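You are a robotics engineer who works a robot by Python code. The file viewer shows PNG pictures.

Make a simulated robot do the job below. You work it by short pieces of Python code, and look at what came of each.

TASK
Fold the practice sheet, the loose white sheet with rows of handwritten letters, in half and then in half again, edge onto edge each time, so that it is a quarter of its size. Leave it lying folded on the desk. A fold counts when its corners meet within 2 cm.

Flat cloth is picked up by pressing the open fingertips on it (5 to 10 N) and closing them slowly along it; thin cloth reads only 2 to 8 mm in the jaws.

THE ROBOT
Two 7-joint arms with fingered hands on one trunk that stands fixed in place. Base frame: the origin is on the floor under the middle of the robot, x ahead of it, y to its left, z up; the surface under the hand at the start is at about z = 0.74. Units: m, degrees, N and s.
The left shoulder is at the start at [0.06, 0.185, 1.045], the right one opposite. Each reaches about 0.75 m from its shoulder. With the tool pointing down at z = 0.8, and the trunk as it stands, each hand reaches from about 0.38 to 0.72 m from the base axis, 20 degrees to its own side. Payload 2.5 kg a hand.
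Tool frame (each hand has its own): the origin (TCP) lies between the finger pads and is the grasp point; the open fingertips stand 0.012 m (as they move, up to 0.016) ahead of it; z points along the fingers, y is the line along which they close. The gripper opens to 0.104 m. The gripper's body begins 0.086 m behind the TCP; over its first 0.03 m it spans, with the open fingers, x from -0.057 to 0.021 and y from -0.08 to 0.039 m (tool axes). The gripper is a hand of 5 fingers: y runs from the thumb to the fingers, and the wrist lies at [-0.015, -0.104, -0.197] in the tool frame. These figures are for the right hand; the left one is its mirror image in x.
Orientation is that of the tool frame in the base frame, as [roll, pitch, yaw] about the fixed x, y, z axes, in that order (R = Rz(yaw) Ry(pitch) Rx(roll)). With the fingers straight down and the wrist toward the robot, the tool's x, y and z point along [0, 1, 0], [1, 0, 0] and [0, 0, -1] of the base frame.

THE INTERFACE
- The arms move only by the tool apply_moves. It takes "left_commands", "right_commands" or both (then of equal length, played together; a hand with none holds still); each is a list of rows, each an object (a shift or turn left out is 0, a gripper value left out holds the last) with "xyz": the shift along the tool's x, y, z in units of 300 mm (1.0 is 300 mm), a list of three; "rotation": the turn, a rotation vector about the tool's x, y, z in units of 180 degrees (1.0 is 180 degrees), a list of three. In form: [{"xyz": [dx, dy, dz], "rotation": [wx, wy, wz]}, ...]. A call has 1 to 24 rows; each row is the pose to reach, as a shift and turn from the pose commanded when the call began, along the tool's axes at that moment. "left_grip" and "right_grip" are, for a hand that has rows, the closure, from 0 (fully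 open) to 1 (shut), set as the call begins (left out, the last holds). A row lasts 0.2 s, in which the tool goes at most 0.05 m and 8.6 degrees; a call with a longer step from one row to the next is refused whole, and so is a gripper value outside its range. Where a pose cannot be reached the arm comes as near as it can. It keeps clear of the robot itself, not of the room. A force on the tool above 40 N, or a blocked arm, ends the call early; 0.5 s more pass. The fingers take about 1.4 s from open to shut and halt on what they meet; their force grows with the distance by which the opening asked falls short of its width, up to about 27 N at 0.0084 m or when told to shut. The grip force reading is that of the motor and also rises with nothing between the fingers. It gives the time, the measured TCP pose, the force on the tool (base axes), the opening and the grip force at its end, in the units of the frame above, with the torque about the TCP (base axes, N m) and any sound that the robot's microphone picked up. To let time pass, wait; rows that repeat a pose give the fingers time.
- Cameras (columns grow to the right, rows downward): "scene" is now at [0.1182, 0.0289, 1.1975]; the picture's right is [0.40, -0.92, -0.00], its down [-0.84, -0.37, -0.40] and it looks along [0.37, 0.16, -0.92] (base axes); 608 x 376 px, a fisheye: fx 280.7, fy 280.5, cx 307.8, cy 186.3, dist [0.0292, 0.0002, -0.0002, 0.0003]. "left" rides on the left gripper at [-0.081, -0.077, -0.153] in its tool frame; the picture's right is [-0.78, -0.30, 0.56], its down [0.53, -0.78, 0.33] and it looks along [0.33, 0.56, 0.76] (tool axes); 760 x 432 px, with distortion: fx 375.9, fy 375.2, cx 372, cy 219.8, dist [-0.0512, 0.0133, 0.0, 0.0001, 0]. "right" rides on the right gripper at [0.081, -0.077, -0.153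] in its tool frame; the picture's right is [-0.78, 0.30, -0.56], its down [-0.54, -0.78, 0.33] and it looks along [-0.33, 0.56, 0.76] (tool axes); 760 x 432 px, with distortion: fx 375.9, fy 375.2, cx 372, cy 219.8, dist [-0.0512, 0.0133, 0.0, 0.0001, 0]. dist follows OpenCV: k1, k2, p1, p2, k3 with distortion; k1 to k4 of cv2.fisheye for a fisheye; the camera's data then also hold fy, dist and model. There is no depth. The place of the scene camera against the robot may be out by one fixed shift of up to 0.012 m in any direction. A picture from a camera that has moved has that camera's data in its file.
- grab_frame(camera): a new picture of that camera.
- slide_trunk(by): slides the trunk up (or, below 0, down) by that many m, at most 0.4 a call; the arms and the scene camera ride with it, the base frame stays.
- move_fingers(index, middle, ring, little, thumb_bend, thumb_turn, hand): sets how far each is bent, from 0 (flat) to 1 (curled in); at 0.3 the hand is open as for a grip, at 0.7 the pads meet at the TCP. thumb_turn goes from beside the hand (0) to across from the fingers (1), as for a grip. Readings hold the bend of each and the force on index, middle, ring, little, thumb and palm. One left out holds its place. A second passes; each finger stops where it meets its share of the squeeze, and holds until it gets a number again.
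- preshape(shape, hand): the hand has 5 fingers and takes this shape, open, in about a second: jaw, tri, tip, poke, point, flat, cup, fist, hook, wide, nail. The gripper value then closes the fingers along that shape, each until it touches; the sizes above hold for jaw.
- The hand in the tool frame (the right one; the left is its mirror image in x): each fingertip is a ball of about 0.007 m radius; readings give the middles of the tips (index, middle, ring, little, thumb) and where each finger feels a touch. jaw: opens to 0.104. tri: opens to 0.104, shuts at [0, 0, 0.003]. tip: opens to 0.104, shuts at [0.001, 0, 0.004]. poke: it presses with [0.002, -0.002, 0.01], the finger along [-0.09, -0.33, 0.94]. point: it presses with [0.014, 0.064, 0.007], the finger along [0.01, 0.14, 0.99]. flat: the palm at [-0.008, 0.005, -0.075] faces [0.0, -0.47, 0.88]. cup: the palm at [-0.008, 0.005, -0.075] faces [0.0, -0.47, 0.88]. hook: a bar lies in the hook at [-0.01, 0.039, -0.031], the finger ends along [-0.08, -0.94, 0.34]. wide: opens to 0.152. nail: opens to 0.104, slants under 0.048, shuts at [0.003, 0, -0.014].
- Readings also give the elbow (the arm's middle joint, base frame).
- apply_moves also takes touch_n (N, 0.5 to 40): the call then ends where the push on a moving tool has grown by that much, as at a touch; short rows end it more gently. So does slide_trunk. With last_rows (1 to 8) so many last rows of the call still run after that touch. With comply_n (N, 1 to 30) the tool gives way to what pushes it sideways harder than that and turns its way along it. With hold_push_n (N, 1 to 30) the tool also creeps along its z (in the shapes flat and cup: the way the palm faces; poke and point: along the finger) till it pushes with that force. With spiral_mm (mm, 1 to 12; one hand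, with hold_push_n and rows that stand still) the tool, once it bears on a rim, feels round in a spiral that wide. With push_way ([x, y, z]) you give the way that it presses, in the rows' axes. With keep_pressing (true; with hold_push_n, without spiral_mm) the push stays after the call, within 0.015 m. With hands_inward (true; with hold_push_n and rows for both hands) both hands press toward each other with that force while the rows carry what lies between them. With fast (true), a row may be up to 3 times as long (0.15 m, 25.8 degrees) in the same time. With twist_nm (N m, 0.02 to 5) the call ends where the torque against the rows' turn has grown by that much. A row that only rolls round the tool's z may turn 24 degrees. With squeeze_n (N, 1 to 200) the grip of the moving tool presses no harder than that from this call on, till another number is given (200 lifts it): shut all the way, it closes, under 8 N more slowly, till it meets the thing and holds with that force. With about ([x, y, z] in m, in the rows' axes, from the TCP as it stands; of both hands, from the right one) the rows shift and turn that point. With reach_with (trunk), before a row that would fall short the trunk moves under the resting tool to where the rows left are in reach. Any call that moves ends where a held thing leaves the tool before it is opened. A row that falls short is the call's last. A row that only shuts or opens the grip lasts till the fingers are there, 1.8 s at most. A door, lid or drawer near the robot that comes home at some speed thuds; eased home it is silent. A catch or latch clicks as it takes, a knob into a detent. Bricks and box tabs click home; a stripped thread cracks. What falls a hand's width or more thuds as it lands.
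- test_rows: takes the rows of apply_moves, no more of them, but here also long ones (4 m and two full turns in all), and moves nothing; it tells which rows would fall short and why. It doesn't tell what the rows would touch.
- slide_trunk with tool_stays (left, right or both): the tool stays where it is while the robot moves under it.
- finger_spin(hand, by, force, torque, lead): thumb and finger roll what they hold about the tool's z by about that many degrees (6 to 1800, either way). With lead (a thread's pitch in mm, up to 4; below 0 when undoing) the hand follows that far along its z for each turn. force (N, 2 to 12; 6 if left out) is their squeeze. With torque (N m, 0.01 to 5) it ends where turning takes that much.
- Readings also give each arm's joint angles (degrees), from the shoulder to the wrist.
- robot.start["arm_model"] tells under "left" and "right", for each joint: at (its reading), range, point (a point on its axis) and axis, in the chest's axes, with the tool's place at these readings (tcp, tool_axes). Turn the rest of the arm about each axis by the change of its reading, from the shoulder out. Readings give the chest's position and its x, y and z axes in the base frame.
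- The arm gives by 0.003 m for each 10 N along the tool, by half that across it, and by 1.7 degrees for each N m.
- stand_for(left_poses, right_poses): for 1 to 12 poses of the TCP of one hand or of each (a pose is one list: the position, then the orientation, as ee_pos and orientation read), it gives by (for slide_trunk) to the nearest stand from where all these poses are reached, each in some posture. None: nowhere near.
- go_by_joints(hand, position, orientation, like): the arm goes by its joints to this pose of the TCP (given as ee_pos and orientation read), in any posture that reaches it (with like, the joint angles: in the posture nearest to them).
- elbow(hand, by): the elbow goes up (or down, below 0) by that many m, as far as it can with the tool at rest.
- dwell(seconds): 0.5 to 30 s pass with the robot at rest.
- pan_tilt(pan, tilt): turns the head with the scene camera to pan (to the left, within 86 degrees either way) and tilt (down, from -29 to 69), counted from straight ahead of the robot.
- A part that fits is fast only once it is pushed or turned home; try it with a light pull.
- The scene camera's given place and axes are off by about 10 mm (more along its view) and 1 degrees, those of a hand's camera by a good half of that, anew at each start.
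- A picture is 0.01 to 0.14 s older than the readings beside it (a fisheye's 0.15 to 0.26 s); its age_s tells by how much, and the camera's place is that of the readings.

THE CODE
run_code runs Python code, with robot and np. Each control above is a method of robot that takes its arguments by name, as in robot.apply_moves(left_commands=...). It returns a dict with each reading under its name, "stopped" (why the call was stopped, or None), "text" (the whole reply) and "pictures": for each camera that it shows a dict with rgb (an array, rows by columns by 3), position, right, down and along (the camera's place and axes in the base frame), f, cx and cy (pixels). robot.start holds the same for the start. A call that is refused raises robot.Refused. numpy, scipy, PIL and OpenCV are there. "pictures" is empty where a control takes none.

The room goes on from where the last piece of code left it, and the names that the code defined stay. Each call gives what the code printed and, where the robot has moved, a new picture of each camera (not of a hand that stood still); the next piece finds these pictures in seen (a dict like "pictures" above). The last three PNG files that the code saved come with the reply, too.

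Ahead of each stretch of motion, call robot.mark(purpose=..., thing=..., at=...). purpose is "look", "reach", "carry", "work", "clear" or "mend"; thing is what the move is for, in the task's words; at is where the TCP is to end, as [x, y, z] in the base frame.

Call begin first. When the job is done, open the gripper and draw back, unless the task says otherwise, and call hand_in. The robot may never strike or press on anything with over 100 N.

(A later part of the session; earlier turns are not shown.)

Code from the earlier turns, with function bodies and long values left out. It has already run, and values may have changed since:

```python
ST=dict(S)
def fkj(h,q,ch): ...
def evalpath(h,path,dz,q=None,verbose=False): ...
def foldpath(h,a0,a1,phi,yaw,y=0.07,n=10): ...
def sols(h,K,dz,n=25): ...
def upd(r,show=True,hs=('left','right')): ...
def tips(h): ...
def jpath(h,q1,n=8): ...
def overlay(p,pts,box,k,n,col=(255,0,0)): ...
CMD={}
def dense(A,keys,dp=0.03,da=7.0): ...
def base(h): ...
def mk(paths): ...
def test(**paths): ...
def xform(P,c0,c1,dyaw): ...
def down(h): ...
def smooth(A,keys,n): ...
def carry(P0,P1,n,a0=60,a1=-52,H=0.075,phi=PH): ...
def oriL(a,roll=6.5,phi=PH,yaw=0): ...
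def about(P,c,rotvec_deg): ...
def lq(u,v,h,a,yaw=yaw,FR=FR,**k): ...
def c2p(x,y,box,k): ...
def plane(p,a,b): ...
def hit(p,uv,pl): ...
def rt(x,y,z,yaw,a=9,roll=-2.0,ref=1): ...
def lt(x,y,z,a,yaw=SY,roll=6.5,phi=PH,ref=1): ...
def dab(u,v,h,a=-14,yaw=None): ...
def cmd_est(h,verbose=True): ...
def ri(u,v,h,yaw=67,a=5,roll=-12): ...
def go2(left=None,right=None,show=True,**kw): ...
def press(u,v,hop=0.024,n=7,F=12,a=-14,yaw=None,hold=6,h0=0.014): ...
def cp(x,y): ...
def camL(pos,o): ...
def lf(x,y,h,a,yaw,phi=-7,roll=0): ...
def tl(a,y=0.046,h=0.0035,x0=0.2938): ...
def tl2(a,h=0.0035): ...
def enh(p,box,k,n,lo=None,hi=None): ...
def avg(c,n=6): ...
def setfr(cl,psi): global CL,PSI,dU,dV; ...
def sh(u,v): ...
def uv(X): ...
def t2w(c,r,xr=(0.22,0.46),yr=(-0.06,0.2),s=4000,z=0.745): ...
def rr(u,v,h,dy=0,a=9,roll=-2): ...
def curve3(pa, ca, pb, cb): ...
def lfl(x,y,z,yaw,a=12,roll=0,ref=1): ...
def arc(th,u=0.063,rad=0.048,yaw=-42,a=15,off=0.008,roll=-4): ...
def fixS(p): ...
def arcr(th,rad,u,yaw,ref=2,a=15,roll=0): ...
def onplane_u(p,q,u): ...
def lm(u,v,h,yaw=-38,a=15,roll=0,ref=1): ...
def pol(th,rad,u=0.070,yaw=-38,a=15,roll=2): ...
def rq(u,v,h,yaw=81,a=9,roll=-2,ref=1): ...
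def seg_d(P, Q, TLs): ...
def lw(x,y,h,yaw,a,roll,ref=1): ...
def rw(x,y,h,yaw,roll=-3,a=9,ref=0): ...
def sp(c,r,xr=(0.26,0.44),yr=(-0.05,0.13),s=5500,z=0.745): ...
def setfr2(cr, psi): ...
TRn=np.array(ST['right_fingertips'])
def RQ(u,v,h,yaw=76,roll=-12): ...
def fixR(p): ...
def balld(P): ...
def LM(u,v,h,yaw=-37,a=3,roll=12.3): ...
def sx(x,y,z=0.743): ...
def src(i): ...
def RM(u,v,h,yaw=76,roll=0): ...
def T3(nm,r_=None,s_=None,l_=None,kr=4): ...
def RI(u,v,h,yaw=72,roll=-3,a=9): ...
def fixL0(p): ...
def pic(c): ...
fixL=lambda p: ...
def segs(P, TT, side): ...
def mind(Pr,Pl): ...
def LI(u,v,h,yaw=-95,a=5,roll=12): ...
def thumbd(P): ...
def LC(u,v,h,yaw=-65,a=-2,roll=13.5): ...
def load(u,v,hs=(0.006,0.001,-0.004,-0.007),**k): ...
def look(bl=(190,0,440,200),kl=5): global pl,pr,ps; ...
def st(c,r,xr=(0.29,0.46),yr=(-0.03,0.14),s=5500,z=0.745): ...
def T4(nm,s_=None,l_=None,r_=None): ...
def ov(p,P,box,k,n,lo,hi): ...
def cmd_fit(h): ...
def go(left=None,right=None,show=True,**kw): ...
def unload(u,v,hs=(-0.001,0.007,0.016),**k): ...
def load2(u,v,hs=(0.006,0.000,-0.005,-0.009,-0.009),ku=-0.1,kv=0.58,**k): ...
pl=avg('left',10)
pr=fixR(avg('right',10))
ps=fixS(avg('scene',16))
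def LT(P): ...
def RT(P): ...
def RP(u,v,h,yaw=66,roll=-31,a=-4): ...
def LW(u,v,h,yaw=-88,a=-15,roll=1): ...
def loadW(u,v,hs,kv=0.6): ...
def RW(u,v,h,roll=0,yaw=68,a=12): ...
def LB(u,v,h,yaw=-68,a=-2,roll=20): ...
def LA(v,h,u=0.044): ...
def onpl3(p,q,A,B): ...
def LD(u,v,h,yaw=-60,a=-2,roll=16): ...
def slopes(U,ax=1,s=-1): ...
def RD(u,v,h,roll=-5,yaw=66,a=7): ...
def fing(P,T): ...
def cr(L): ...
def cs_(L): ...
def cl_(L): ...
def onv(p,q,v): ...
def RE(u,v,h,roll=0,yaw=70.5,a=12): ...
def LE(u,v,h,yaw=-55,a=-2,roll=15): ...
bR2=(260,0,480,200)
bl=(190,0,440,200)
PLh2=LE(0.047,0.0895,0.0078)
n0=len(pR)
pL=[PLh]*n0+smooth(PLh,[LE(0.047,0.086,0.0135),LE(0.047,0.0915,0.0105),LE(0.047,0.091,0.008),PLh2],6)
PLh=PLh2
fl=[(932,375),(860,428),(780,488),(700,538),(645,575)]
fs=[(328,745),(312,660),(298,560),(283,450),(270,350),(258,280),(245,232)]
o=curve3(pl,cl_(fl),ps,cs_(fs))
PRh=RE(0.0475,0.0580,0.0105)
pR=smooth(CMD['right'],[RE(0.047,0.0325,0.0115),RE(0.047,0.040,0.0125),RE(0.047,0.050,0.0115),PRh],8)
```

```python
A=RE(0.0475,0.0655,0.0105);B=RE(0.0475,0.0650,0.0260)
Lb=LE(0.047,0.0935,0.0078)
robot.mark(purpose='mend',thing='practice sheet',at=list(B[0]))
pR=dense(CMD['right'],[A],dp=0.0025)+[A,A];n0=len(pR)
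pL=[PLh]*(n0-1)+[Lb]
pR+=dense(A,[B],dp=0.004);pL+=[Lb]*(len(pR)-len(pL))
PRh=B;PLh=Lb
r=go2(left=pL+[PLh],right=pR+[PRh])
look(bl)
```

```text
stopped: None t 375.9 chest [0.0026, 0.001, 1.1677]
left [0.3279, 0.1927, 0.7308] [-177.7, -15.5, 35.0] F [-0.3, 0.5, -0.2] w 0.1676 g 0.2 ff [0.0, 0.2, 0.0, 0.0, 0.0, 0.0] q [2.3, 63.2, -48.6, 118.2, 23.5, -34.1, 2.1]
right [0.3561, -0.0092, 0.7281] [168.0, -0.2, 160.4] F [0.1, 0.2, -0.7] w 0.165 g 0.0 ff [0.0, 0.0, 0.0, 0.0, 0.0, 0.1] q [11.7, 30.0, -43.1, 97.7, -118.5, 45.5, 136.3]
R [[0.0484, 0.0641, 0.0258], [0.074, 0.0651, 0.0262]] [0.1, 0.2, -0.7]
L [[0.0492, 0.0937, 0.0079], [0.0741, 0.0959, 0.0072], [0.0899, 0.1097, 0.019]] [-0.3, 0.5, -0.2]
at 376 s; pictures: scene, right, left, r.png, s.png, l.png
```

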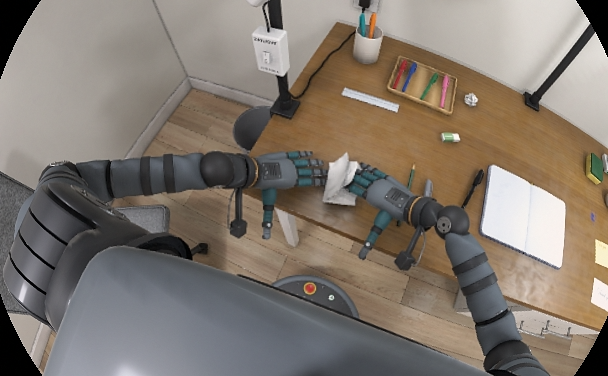

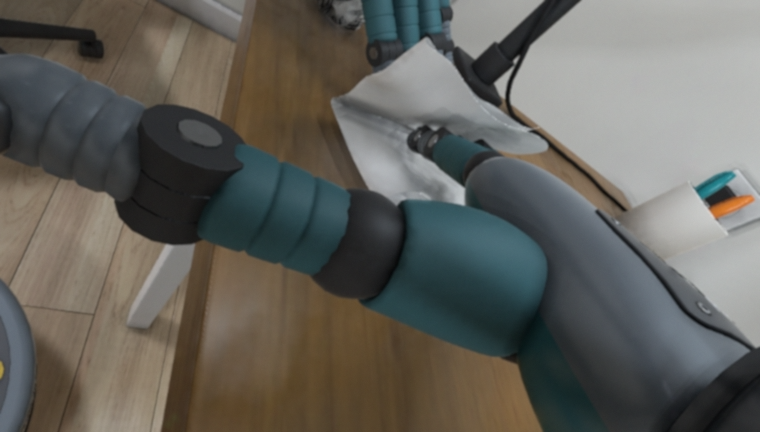

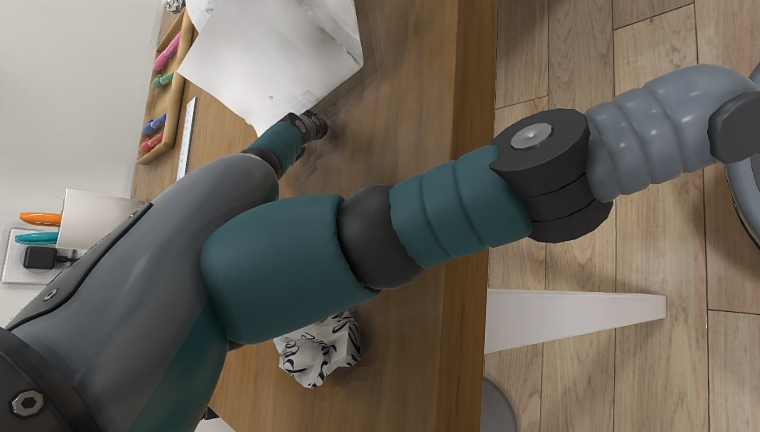

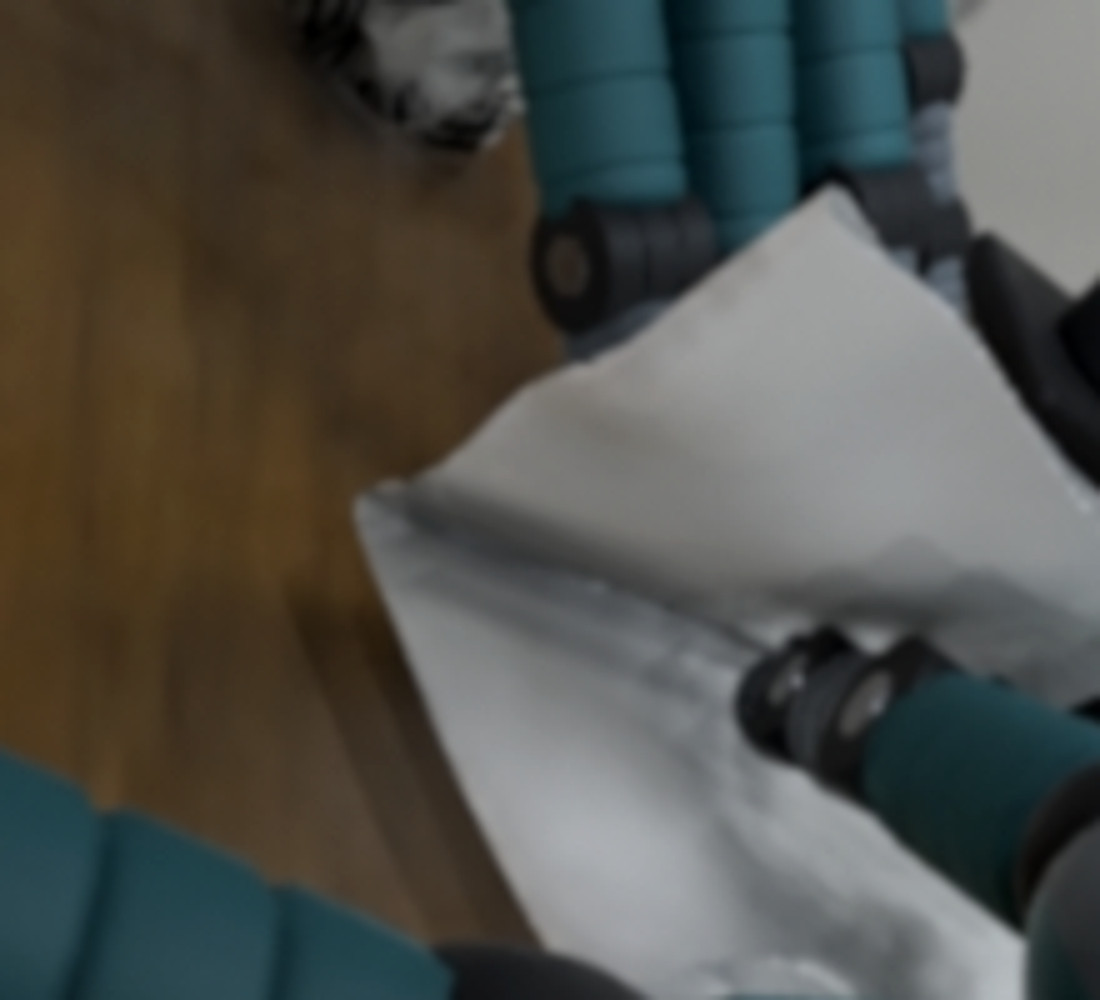

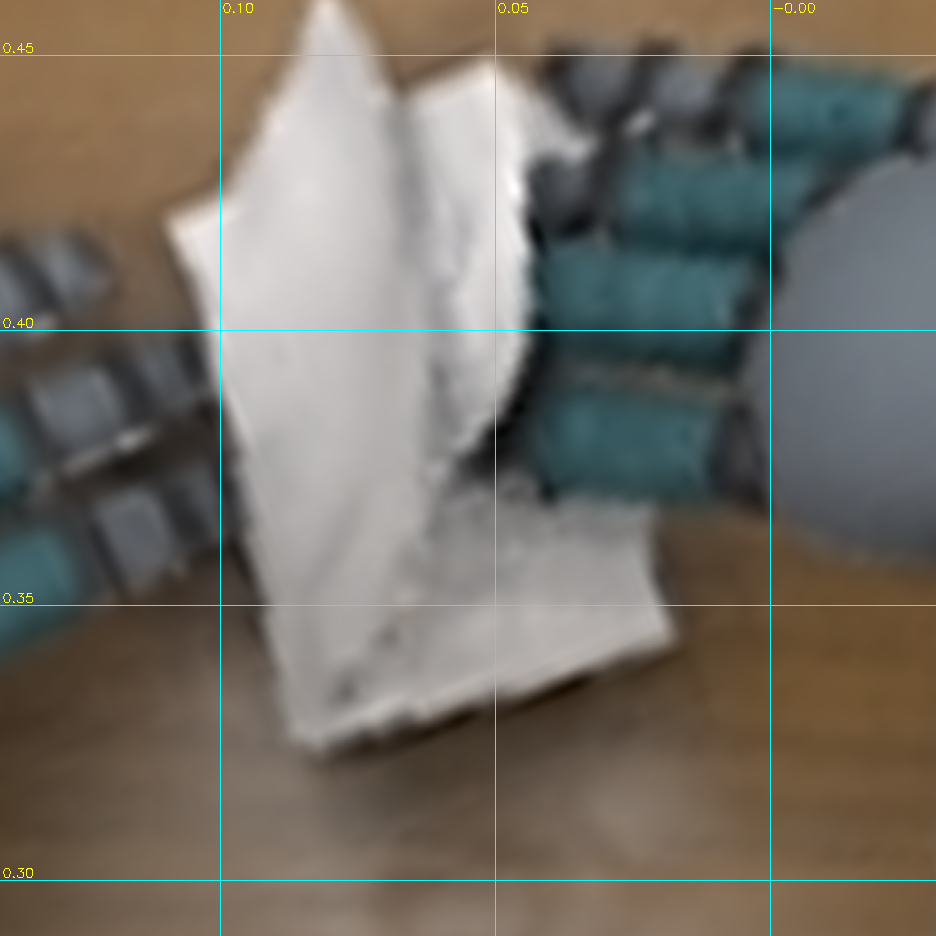

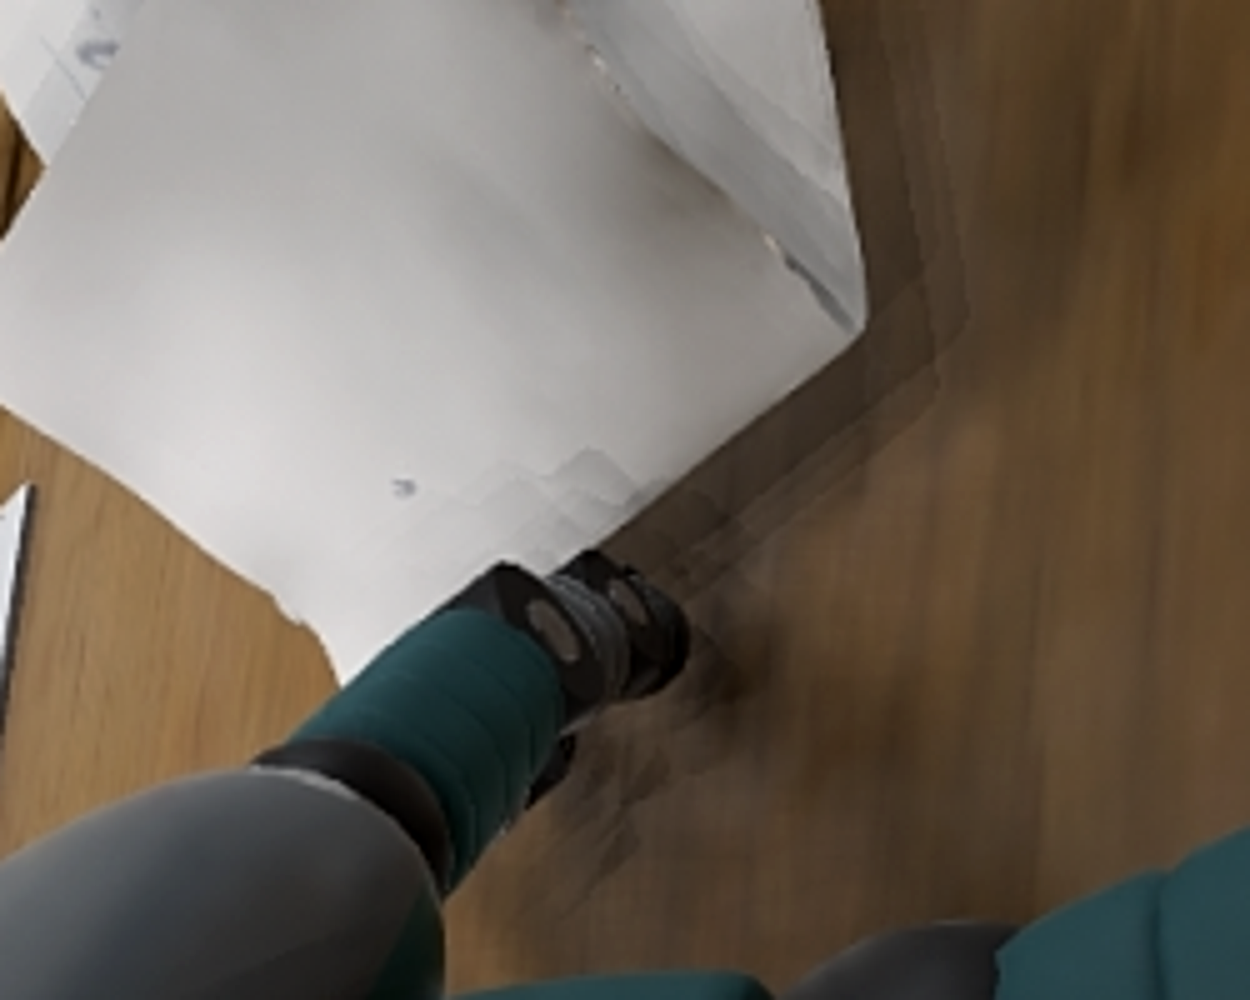

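```python
fl=[(865,325),(790,388),(710,455),(640,512),(590,550)]
fs=[(295,745),(272,650),(250,550),(230,450),(210,350),(190,280),(168,222)]
o=curve3(pl,cl_(fl),ps,cs_(fs));print(np.round(np.c_[uv(o[:,:3]),o[:,3]],4))
T4('fold spine',s_=(295,745),l_=(865,325),r_=(357,503))
T4('fold far',s_=(168,222),l_=(340,690))
T4('LL',s_=(325,0),l_=(-90,350))
for P in (PRh,): print(np.round(uv(segs(P,TRn,1)[0]),4))
```

```text
[[-0.0028  0.0845  0.0173  0.024 ]
 [ 0.0086  0.0852  0.0173  0.0689]
 [ 0.0219  0.0857  0.0172  0.1044]
 [ 0.0346  0.0861  0.0172  0.0658]
 [ 0.0443  0.0862  0.0173  0.0806]]
fold spine [-0.0023  0.0839  0.016 ] [array([ 0.3, -0.1]), array([1.2, 0.6]), array([-0.1, -1.1])]
fold far [0.0871 0.0891 0.0265] [array([0.1, 0.1]), array([-0.3,  0.4])]
LL [0.0918 0.0579 0.0772] [array([-0.6, -0.9]), array([ 2.4, -3.1])]
[[0.0475 0.065  0.026 ]
 [0.0453 0.0611 0.0282]
 [0.043  0.0573 0.0304]
 [0.0408 0.0534 0.0327]
 [0.0386 0.0496 0.0349]
 [0.0364 0.0457 0.0371]
 [0.0341 0.0418 0.0393]
 [0.0319 0.038  0.0415]
 [0.0297 0.0341 0.0438]
 [0.0274 0.0302 0.046 ]
 [0.0252 0.0264 0.0482]
 [0.023  0.0225 0.0504]]
at 376 s; pictures: none, as the robot has not moved
```

```python
Lc=LE(0.0465,0.0800,0.0078)
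Rd=RE(0.0475,0.0650,0.0040)
robot.mark(purpose='work',thing='practice sheet',at=list(Rd[0]))
pL=dense(CMD['left'],[Lc],dp=0.004)+[Lc];pR=[PRh]*len(pL)
pR+=dense(PRh,[Rd],dp=0.003);pL+=[Lc]*(len(pR)-len(pL))
PRh=Rd;PLh=Lc
r=go2(left=pL+[PLh]*2,right=pR+[PRh]*2)
look(bl)
```

```text
stopped: None t 379.0 chest [0.0012, 0.0005, 1.1677]
left [0.3288, 0.1788, 0.7307] [-177.6, -15.5, 35.1] F [-0.6, 1.0, 0.4] w 0.1673 g 0.5 ff [1.0, 0.6, 0.1, 0.1, 0.0, 0.0] q [3.1, 60.4, -48.9, 118.4, 22.2, -37.0, 2.2]
right [0.3564, -0.0087, 0.7083] [167.1, -0.3, 160.5] F [0.1, -2.3, 4.4] w 0.1657 g 0.1 ff [0.0, 0.1, 0.0, 0.0, 0.0, 0.1] q [11.1, 28.8, -43.5, 92.7, -115.0, 42.3, 130.3]
R [[0.0493, 0.0664, 0.0102], [0.074, 0.0651, 0.0079]] [0.1, -2.3, 4.4]
L [[0.048, 0.0816, 0.0052], [0.0726, 0.0822, 0.007], [0.0884, 0.0959, 0.0187]] [-0.6, 1.0, 0.4]
at 379 s; pictures: scene, right, left, r.png, s.png, l.png
```

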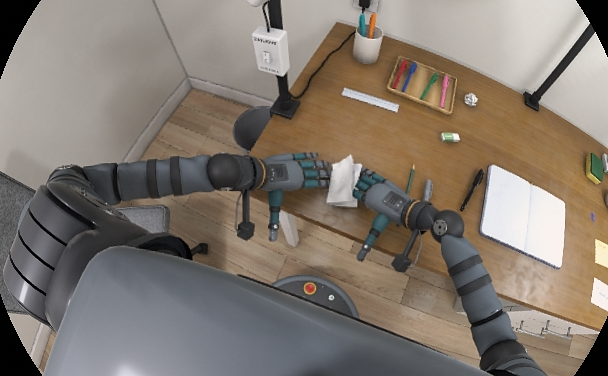

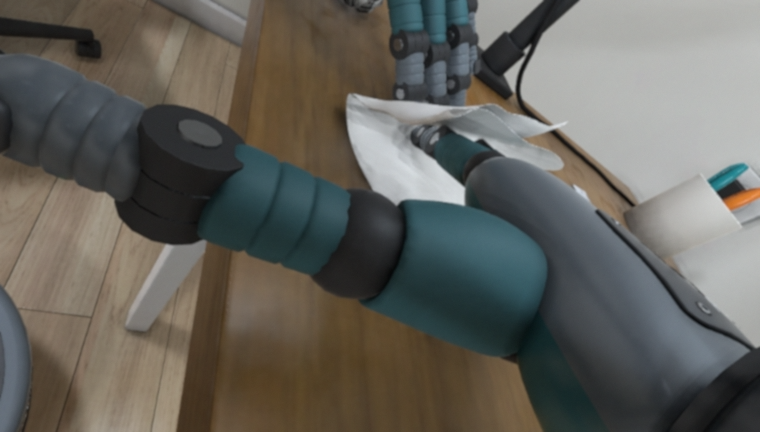

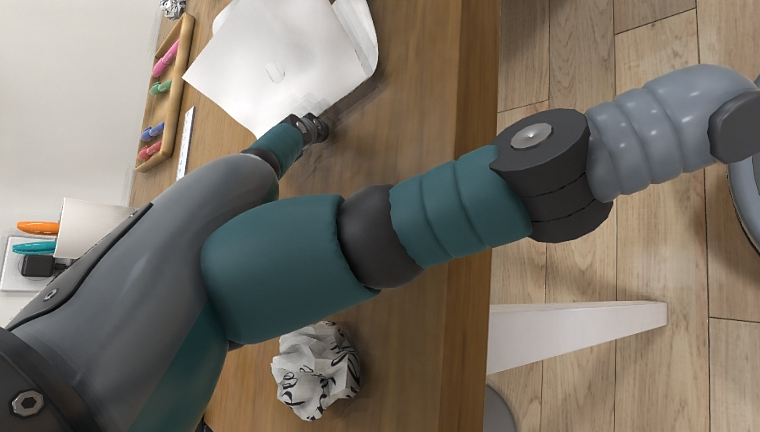

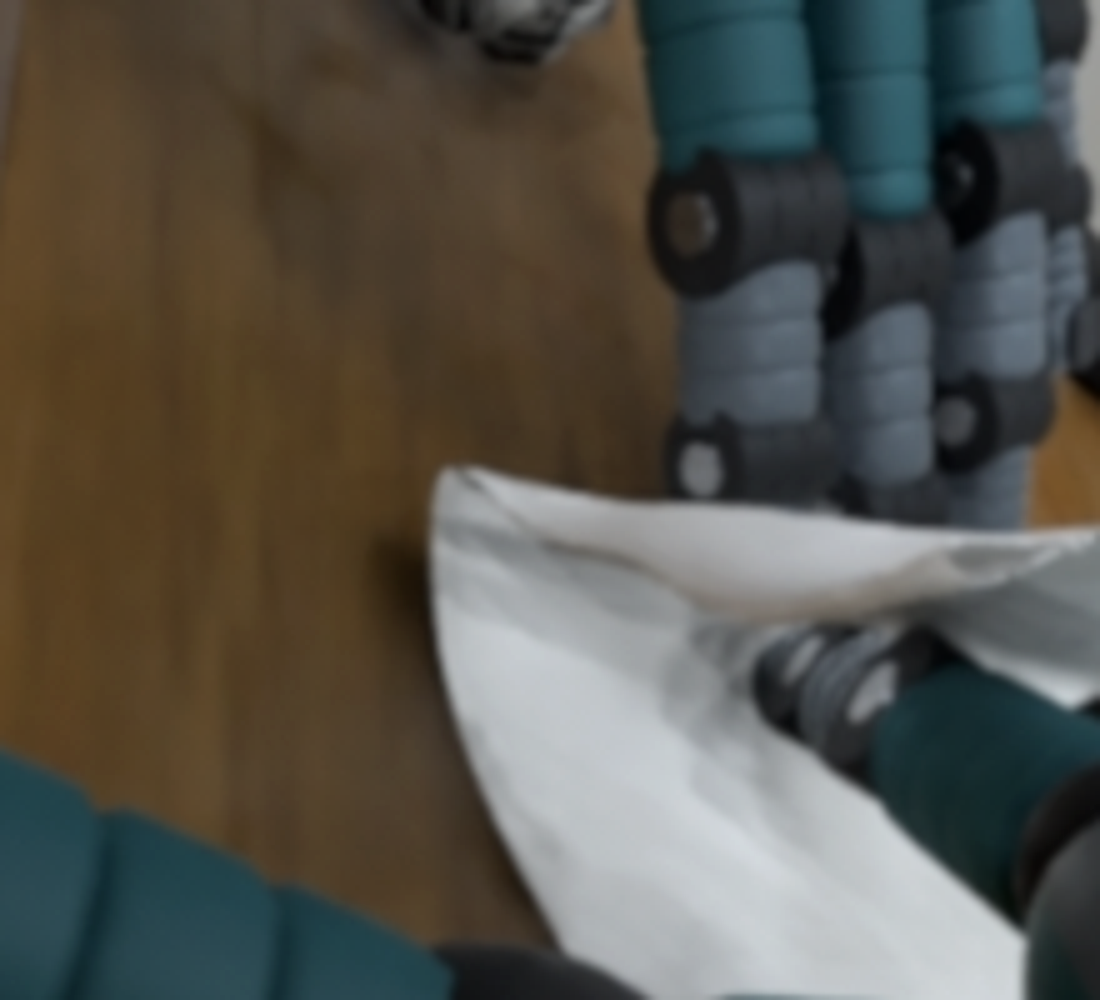

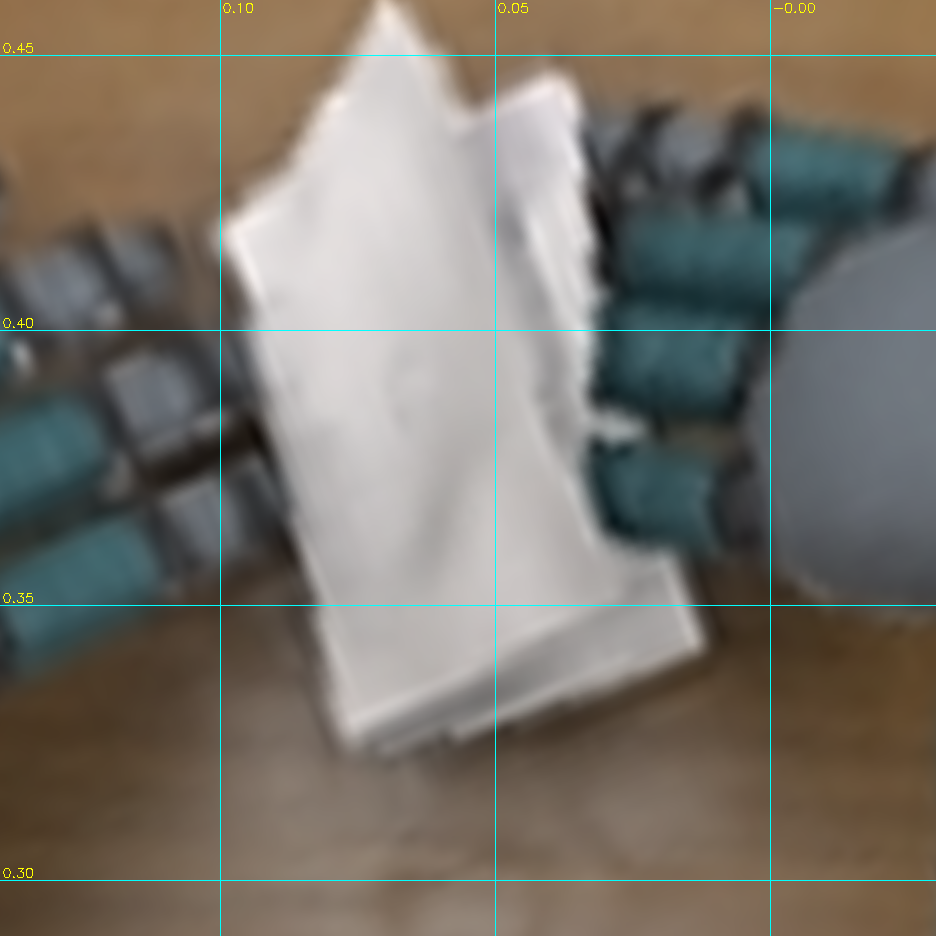

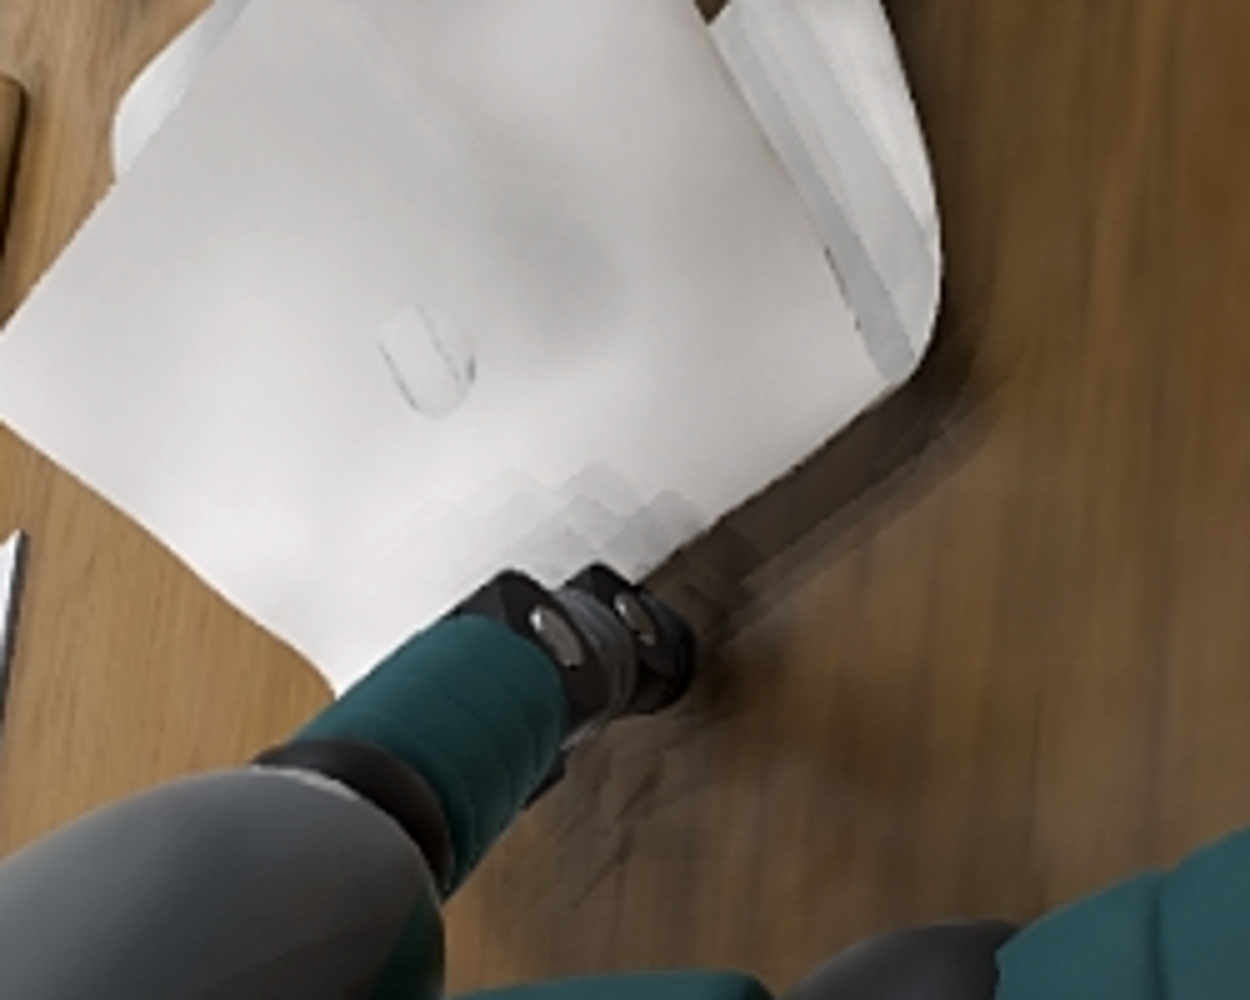

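```python
Lk=[LE(0.0465,0.0835,0.0085),LE(0.0465,0.0820,0.0125),LE(0.0465,0.0785,0.0160)]
robot.mark(purpose='work',thing='practice sheet',at=list(Lk[-1][0]))
pL=dense(CMD['left'],Lk,dp=0.002);PLh=Lk[-1]
PRh=RE(0.0475,0.0645,0.0030)
r=go2(left=pL+[PLh]*2,right=[PRh]*(len(pL)+2))
look(bl)
```

```text
stopped: None t 381.1 chest [0.0014, 0.0007, 1.1676]
left [0.3301, 0.1781, 0.7381] [-177.3, -15.5, 34.9] F [-1.0, 2.4, -2.8] w 0.1636 g 0.0 ff [0.0, 0.0, 0.0, 0.1, 0.0, 0.1] q [3.7, 60.9, -48.6, 120.1, 22.9, -38.9, 2.5]
right [0.3567, -0.0087, 0.7081] [167.0, -0.4, 160.2] F [0.3, -2.4, 4.4] w 0.1659 g 0.1 ff [0.1, 0.1, 0.0, 0.0, 0.0, 0.0] q [11.0, 28.8, -43.5, 92.7, -114.9, 42.2, 130.3]
R [[0.051, 0.065, 0.0101], [0.0748, 0.0646, 0.0079]] [0.3, -2.4, 4.4]
L [[0.0489, 0.0814, 0.0123], [0.0735, 0.0827, 0.013], [0.0895, 0.0947, 0.0256]] [-1.0, 2.4, -2.8]
at 381 s; pictures: scene, left, r.png, s.png, l.png
```

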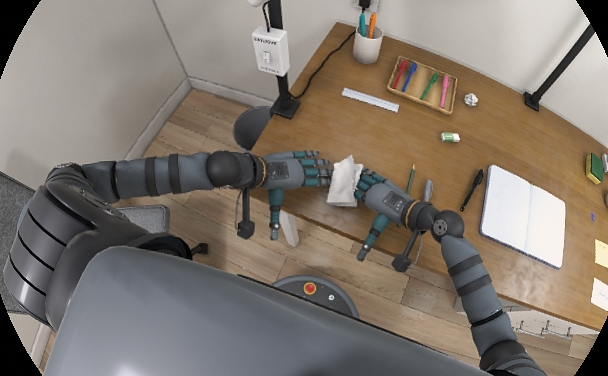

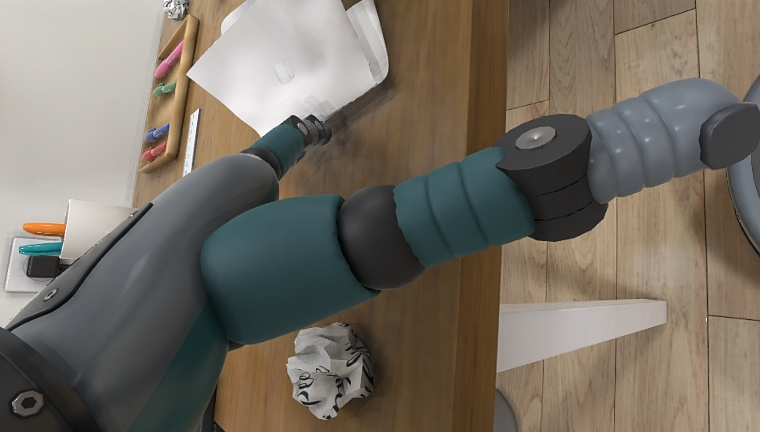

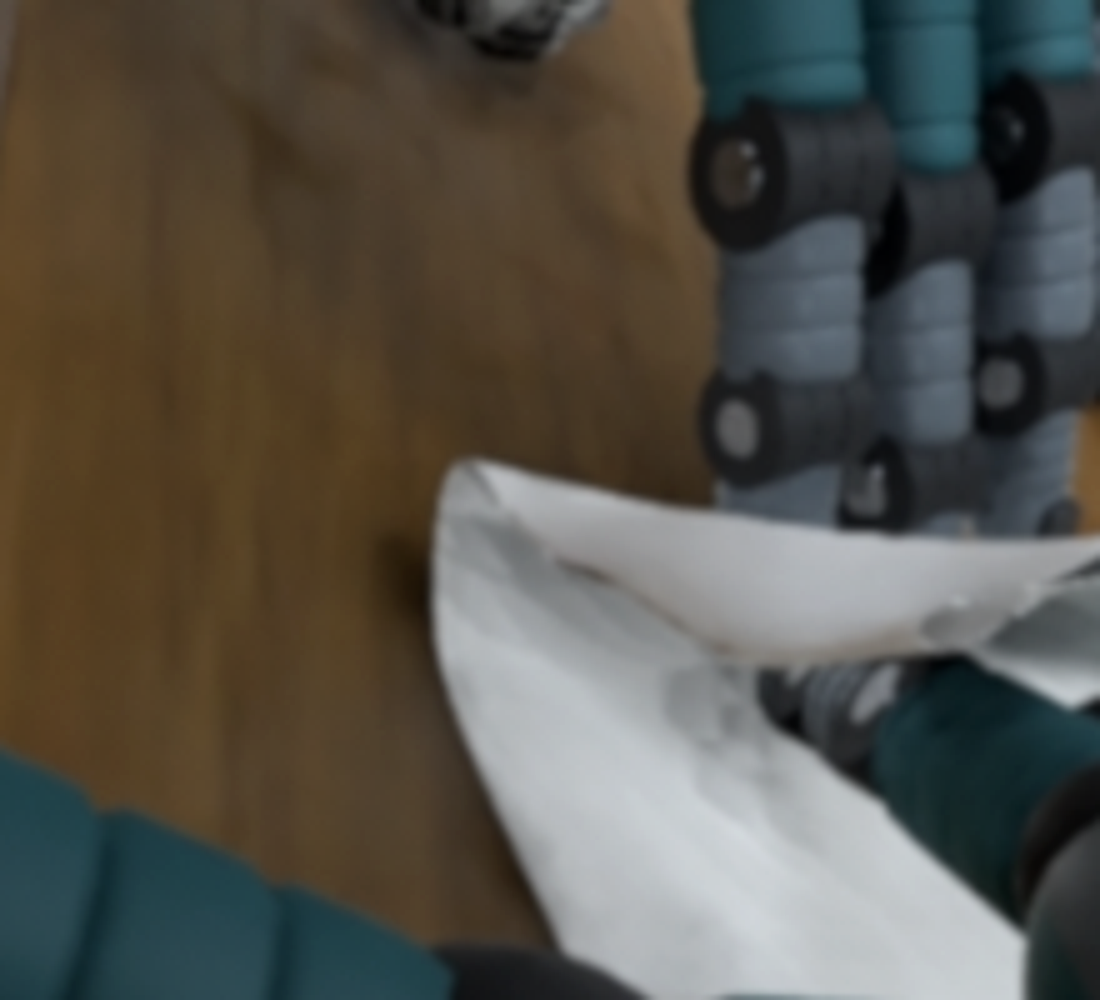

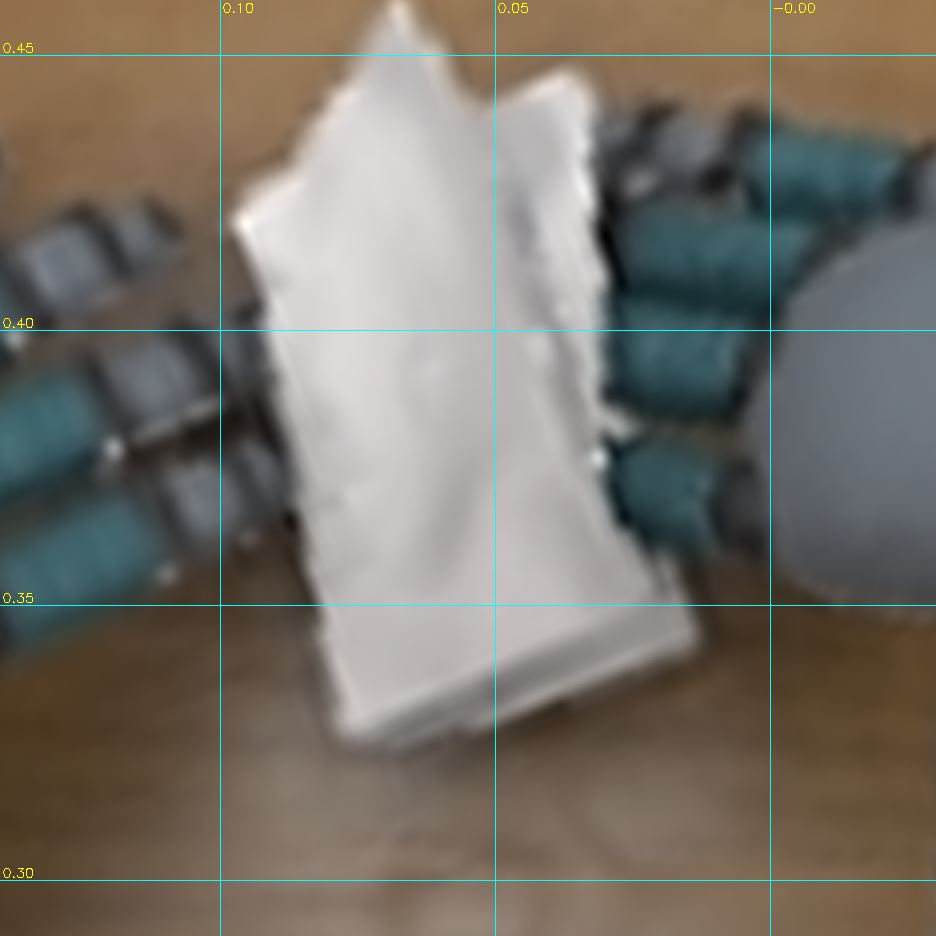

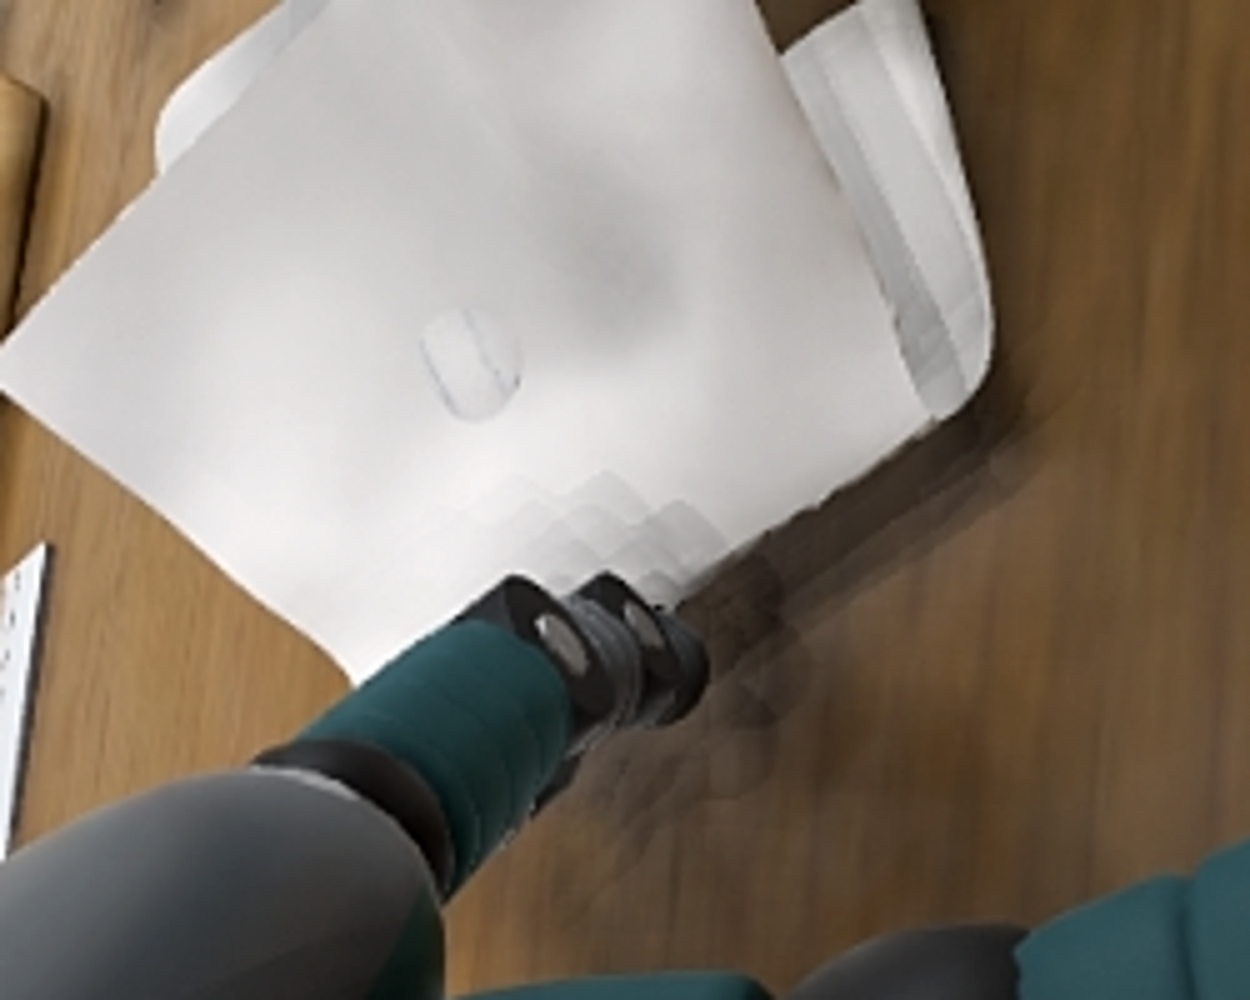

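```python
print({k:v for k,v in ST.items() if 'bend' in k or 'finger' in k})
sl=[(915,0),(945,110),(975,220),(990,300),(993,345),(985,378),(965,403),(935,420),(915,385),(895,320),(850,200),(790,70),(755,0)]
U=uv(np.array([onplane_u(pl,c2p(*q,bl,5),-0.001) for q in sl]).reshape(-1,3));print(np.round(U,4));print(slopes(U,1,1))
sr=[(555,945),(505,840),(465,745),(440,660),(433,590),(437,520),(450,475),(472,459)]
U=uv(np.array([onplane_u(pr,c2p(*q,bR2,5),-0.001) for q in sr]).reshape(-1,3));print(np.round(U,4));print(slopes(U,1,1))
T4('fold spine',s_=(345,738),l_=(940,418),r_=(470,459))
T4('fold far',s_=(236,220),l_=(352,682))
T4('CR',s_=(700,645),l_=(905,-25))
fl=[(940,418),(850,485),(770,538),(700,590),(675,608)]
fs=[(345,738),(325,650),(305,550),(287,450),(268,350),(255,280),(236,220)]
o=curve3(pl,cl_(fl),ps,cs_(fs));print(np.round(np.c_[uv(o[:,:3]),o[:,3]],4))
```

```text
{'left_bend': [0.03, 0.0, 0.0, 0.0, 0.12, 0.03], 'left_finger forces': [0.0, 0.0, 0.0, 0.1, 0.0, 0.1], 'left_fingertips': [[-0.0109, 0.094, -0.0222], [0.0114, 0.1032, -0.0172], [0.0336, 0.0985, -0.0239], [0.0552, 0.0763, -0.0371], [-0.1066, -0.0441, -0.0841]], 'right_bend': [0.02, 0.01, 0.01, 0.0, 0.05, 0.02], 'right_finger forces': [0.1, 0.1, 0.0, 0.0, 0.0, 0.0], 'right_fingertips': [[0.0098, 0.0936, -0.0214], [-0.0109, 0.1045, -0.0168], [-0.0324, 0.095, -0.0207], [-0.0531, 0.0749, -0.0347], [0.1074, -0.0434, -0.0881]]}
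[[-0.001   0.0204  0.0113]
 [-0.001   0.0329  0.0076]
 [-0.001   0.0452  0.004 ]
 [-0.001   0.0545  0.0025]
 [-0.001   0.0601  0.0024]
 [-0.001   0.0649  0.0039]
 [-0.001   0.0694  0.0071]
 [-0.001   0.0734  0.0116]
 [-0.001   0.0705  0.0141]
 [-0.001   0.064   0.0164]
 [-0.001   0.0526  0.0219]
 [-0.001   0.041   0.0292]
 [-0.001   0.0351  0.0334]]
[-16. -16.  -9.  -0.  18.  35.  48. 139. 160. 155. 148. 144.]
[[-0.001   0.0196  0.007 ]
 [-0.001   0.0331  0.005 ]
 [-0.001   0.0457  0.0038]
 [-0.001   0.0567  0.004 ]
 [-0.001   0.0646  0.0059]
 [-0.001   0.0713  0.0092]
 [-0.001   0.0744  0.0127]
 [-0.001   0.0732  0.0161]]
[ -8.  -6.   1.  14.  27.  49. 109.]
fold spine [-0.0019  0.075   0.014 ] [array([ 0.3, -0.2]), array([-3.2,  0.5]), array([-4.1, -0.1])]
fold far [0.0808 0.0766 0.0337] [array([0.3, 0.4]), array([-1.2,  1.6])]
CR [0.0049 0.0093 0.007 ] [array([0. , 0.1]), array([-0.2,  0.2])]
[[-0.0027  0.0753  0.0132  2.08  ]
 [ 0.0099  0.0761  0.0135  0.081 ]
 [ 0.0225  0.0764  0.014   0.1094]
 [ 0.0355  0.0765  0.0136  0.0226]
 [ 0.0404  0.0765  0.0135  0.0231]]
at 381 s; pictures: none, as the robot has not moved
```

```python
Lk=[LE(0.0465,0.0765,0.0130),LE(0.0465,0.0765,0.0070),LE(0.0465,0.0765,0.0015)]
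robot.mark(purpose='work',thing='practice sheet',at=list(Lk[-1][0]))
pL=dense(CMD['left'],Lk,dp=0.003);PLh=Lk[-1]
PRh=RE(0.0470,0.0655,0.0010)
pR=dense(CMD['right'],[PRh],dp=0.001);pR+=[PRh]*(len(pL)-len(pR))
r=go2(left=pL+[PLh]*2,right=pR+[PRh]*2)
look(bl)
```

```text
stopped: None t 382.8 chest [0.001, 0.0019, 1.168]
left [0.3299, 0.1764, 0.7273] [-178.9, -15.5, 35.4] F [-3.1, 6.4, 5.0] w 0.1657 g 2.3 ff [2.6, 1.4, 0.1, 0.0, 0.0, 0.0] q [2.4, 59.7, -48.7, 117.3, 21.4, -35.1, 2.4]
right [0.3557, -0.0091, 0.7055] [166.6, -0.4, 160.1] F [0.5, -4.9, 5.2] w 0.1666 g 0.0 ff [0.1, 0.0, 0.0, 0.0, 0.0, 0.0] q [10.8, 28.7, -43.4, 92.0, -114.2, 41.5, 129.4]
R [[0.0515, 0.0644, 0.0075], [0.0751, 0.0634, 0.0072]] [0.5, -4.9, 5.2]
L [[0.0495, 0.0794, 0.0054], [0.0736, 0.0797, 0.006], [0.0887, 0.0939, 0.0175]] [-3.1, 6.4, 5.0]
at 383 s; pictures: scene, left, r.png, s.png, l.png
```

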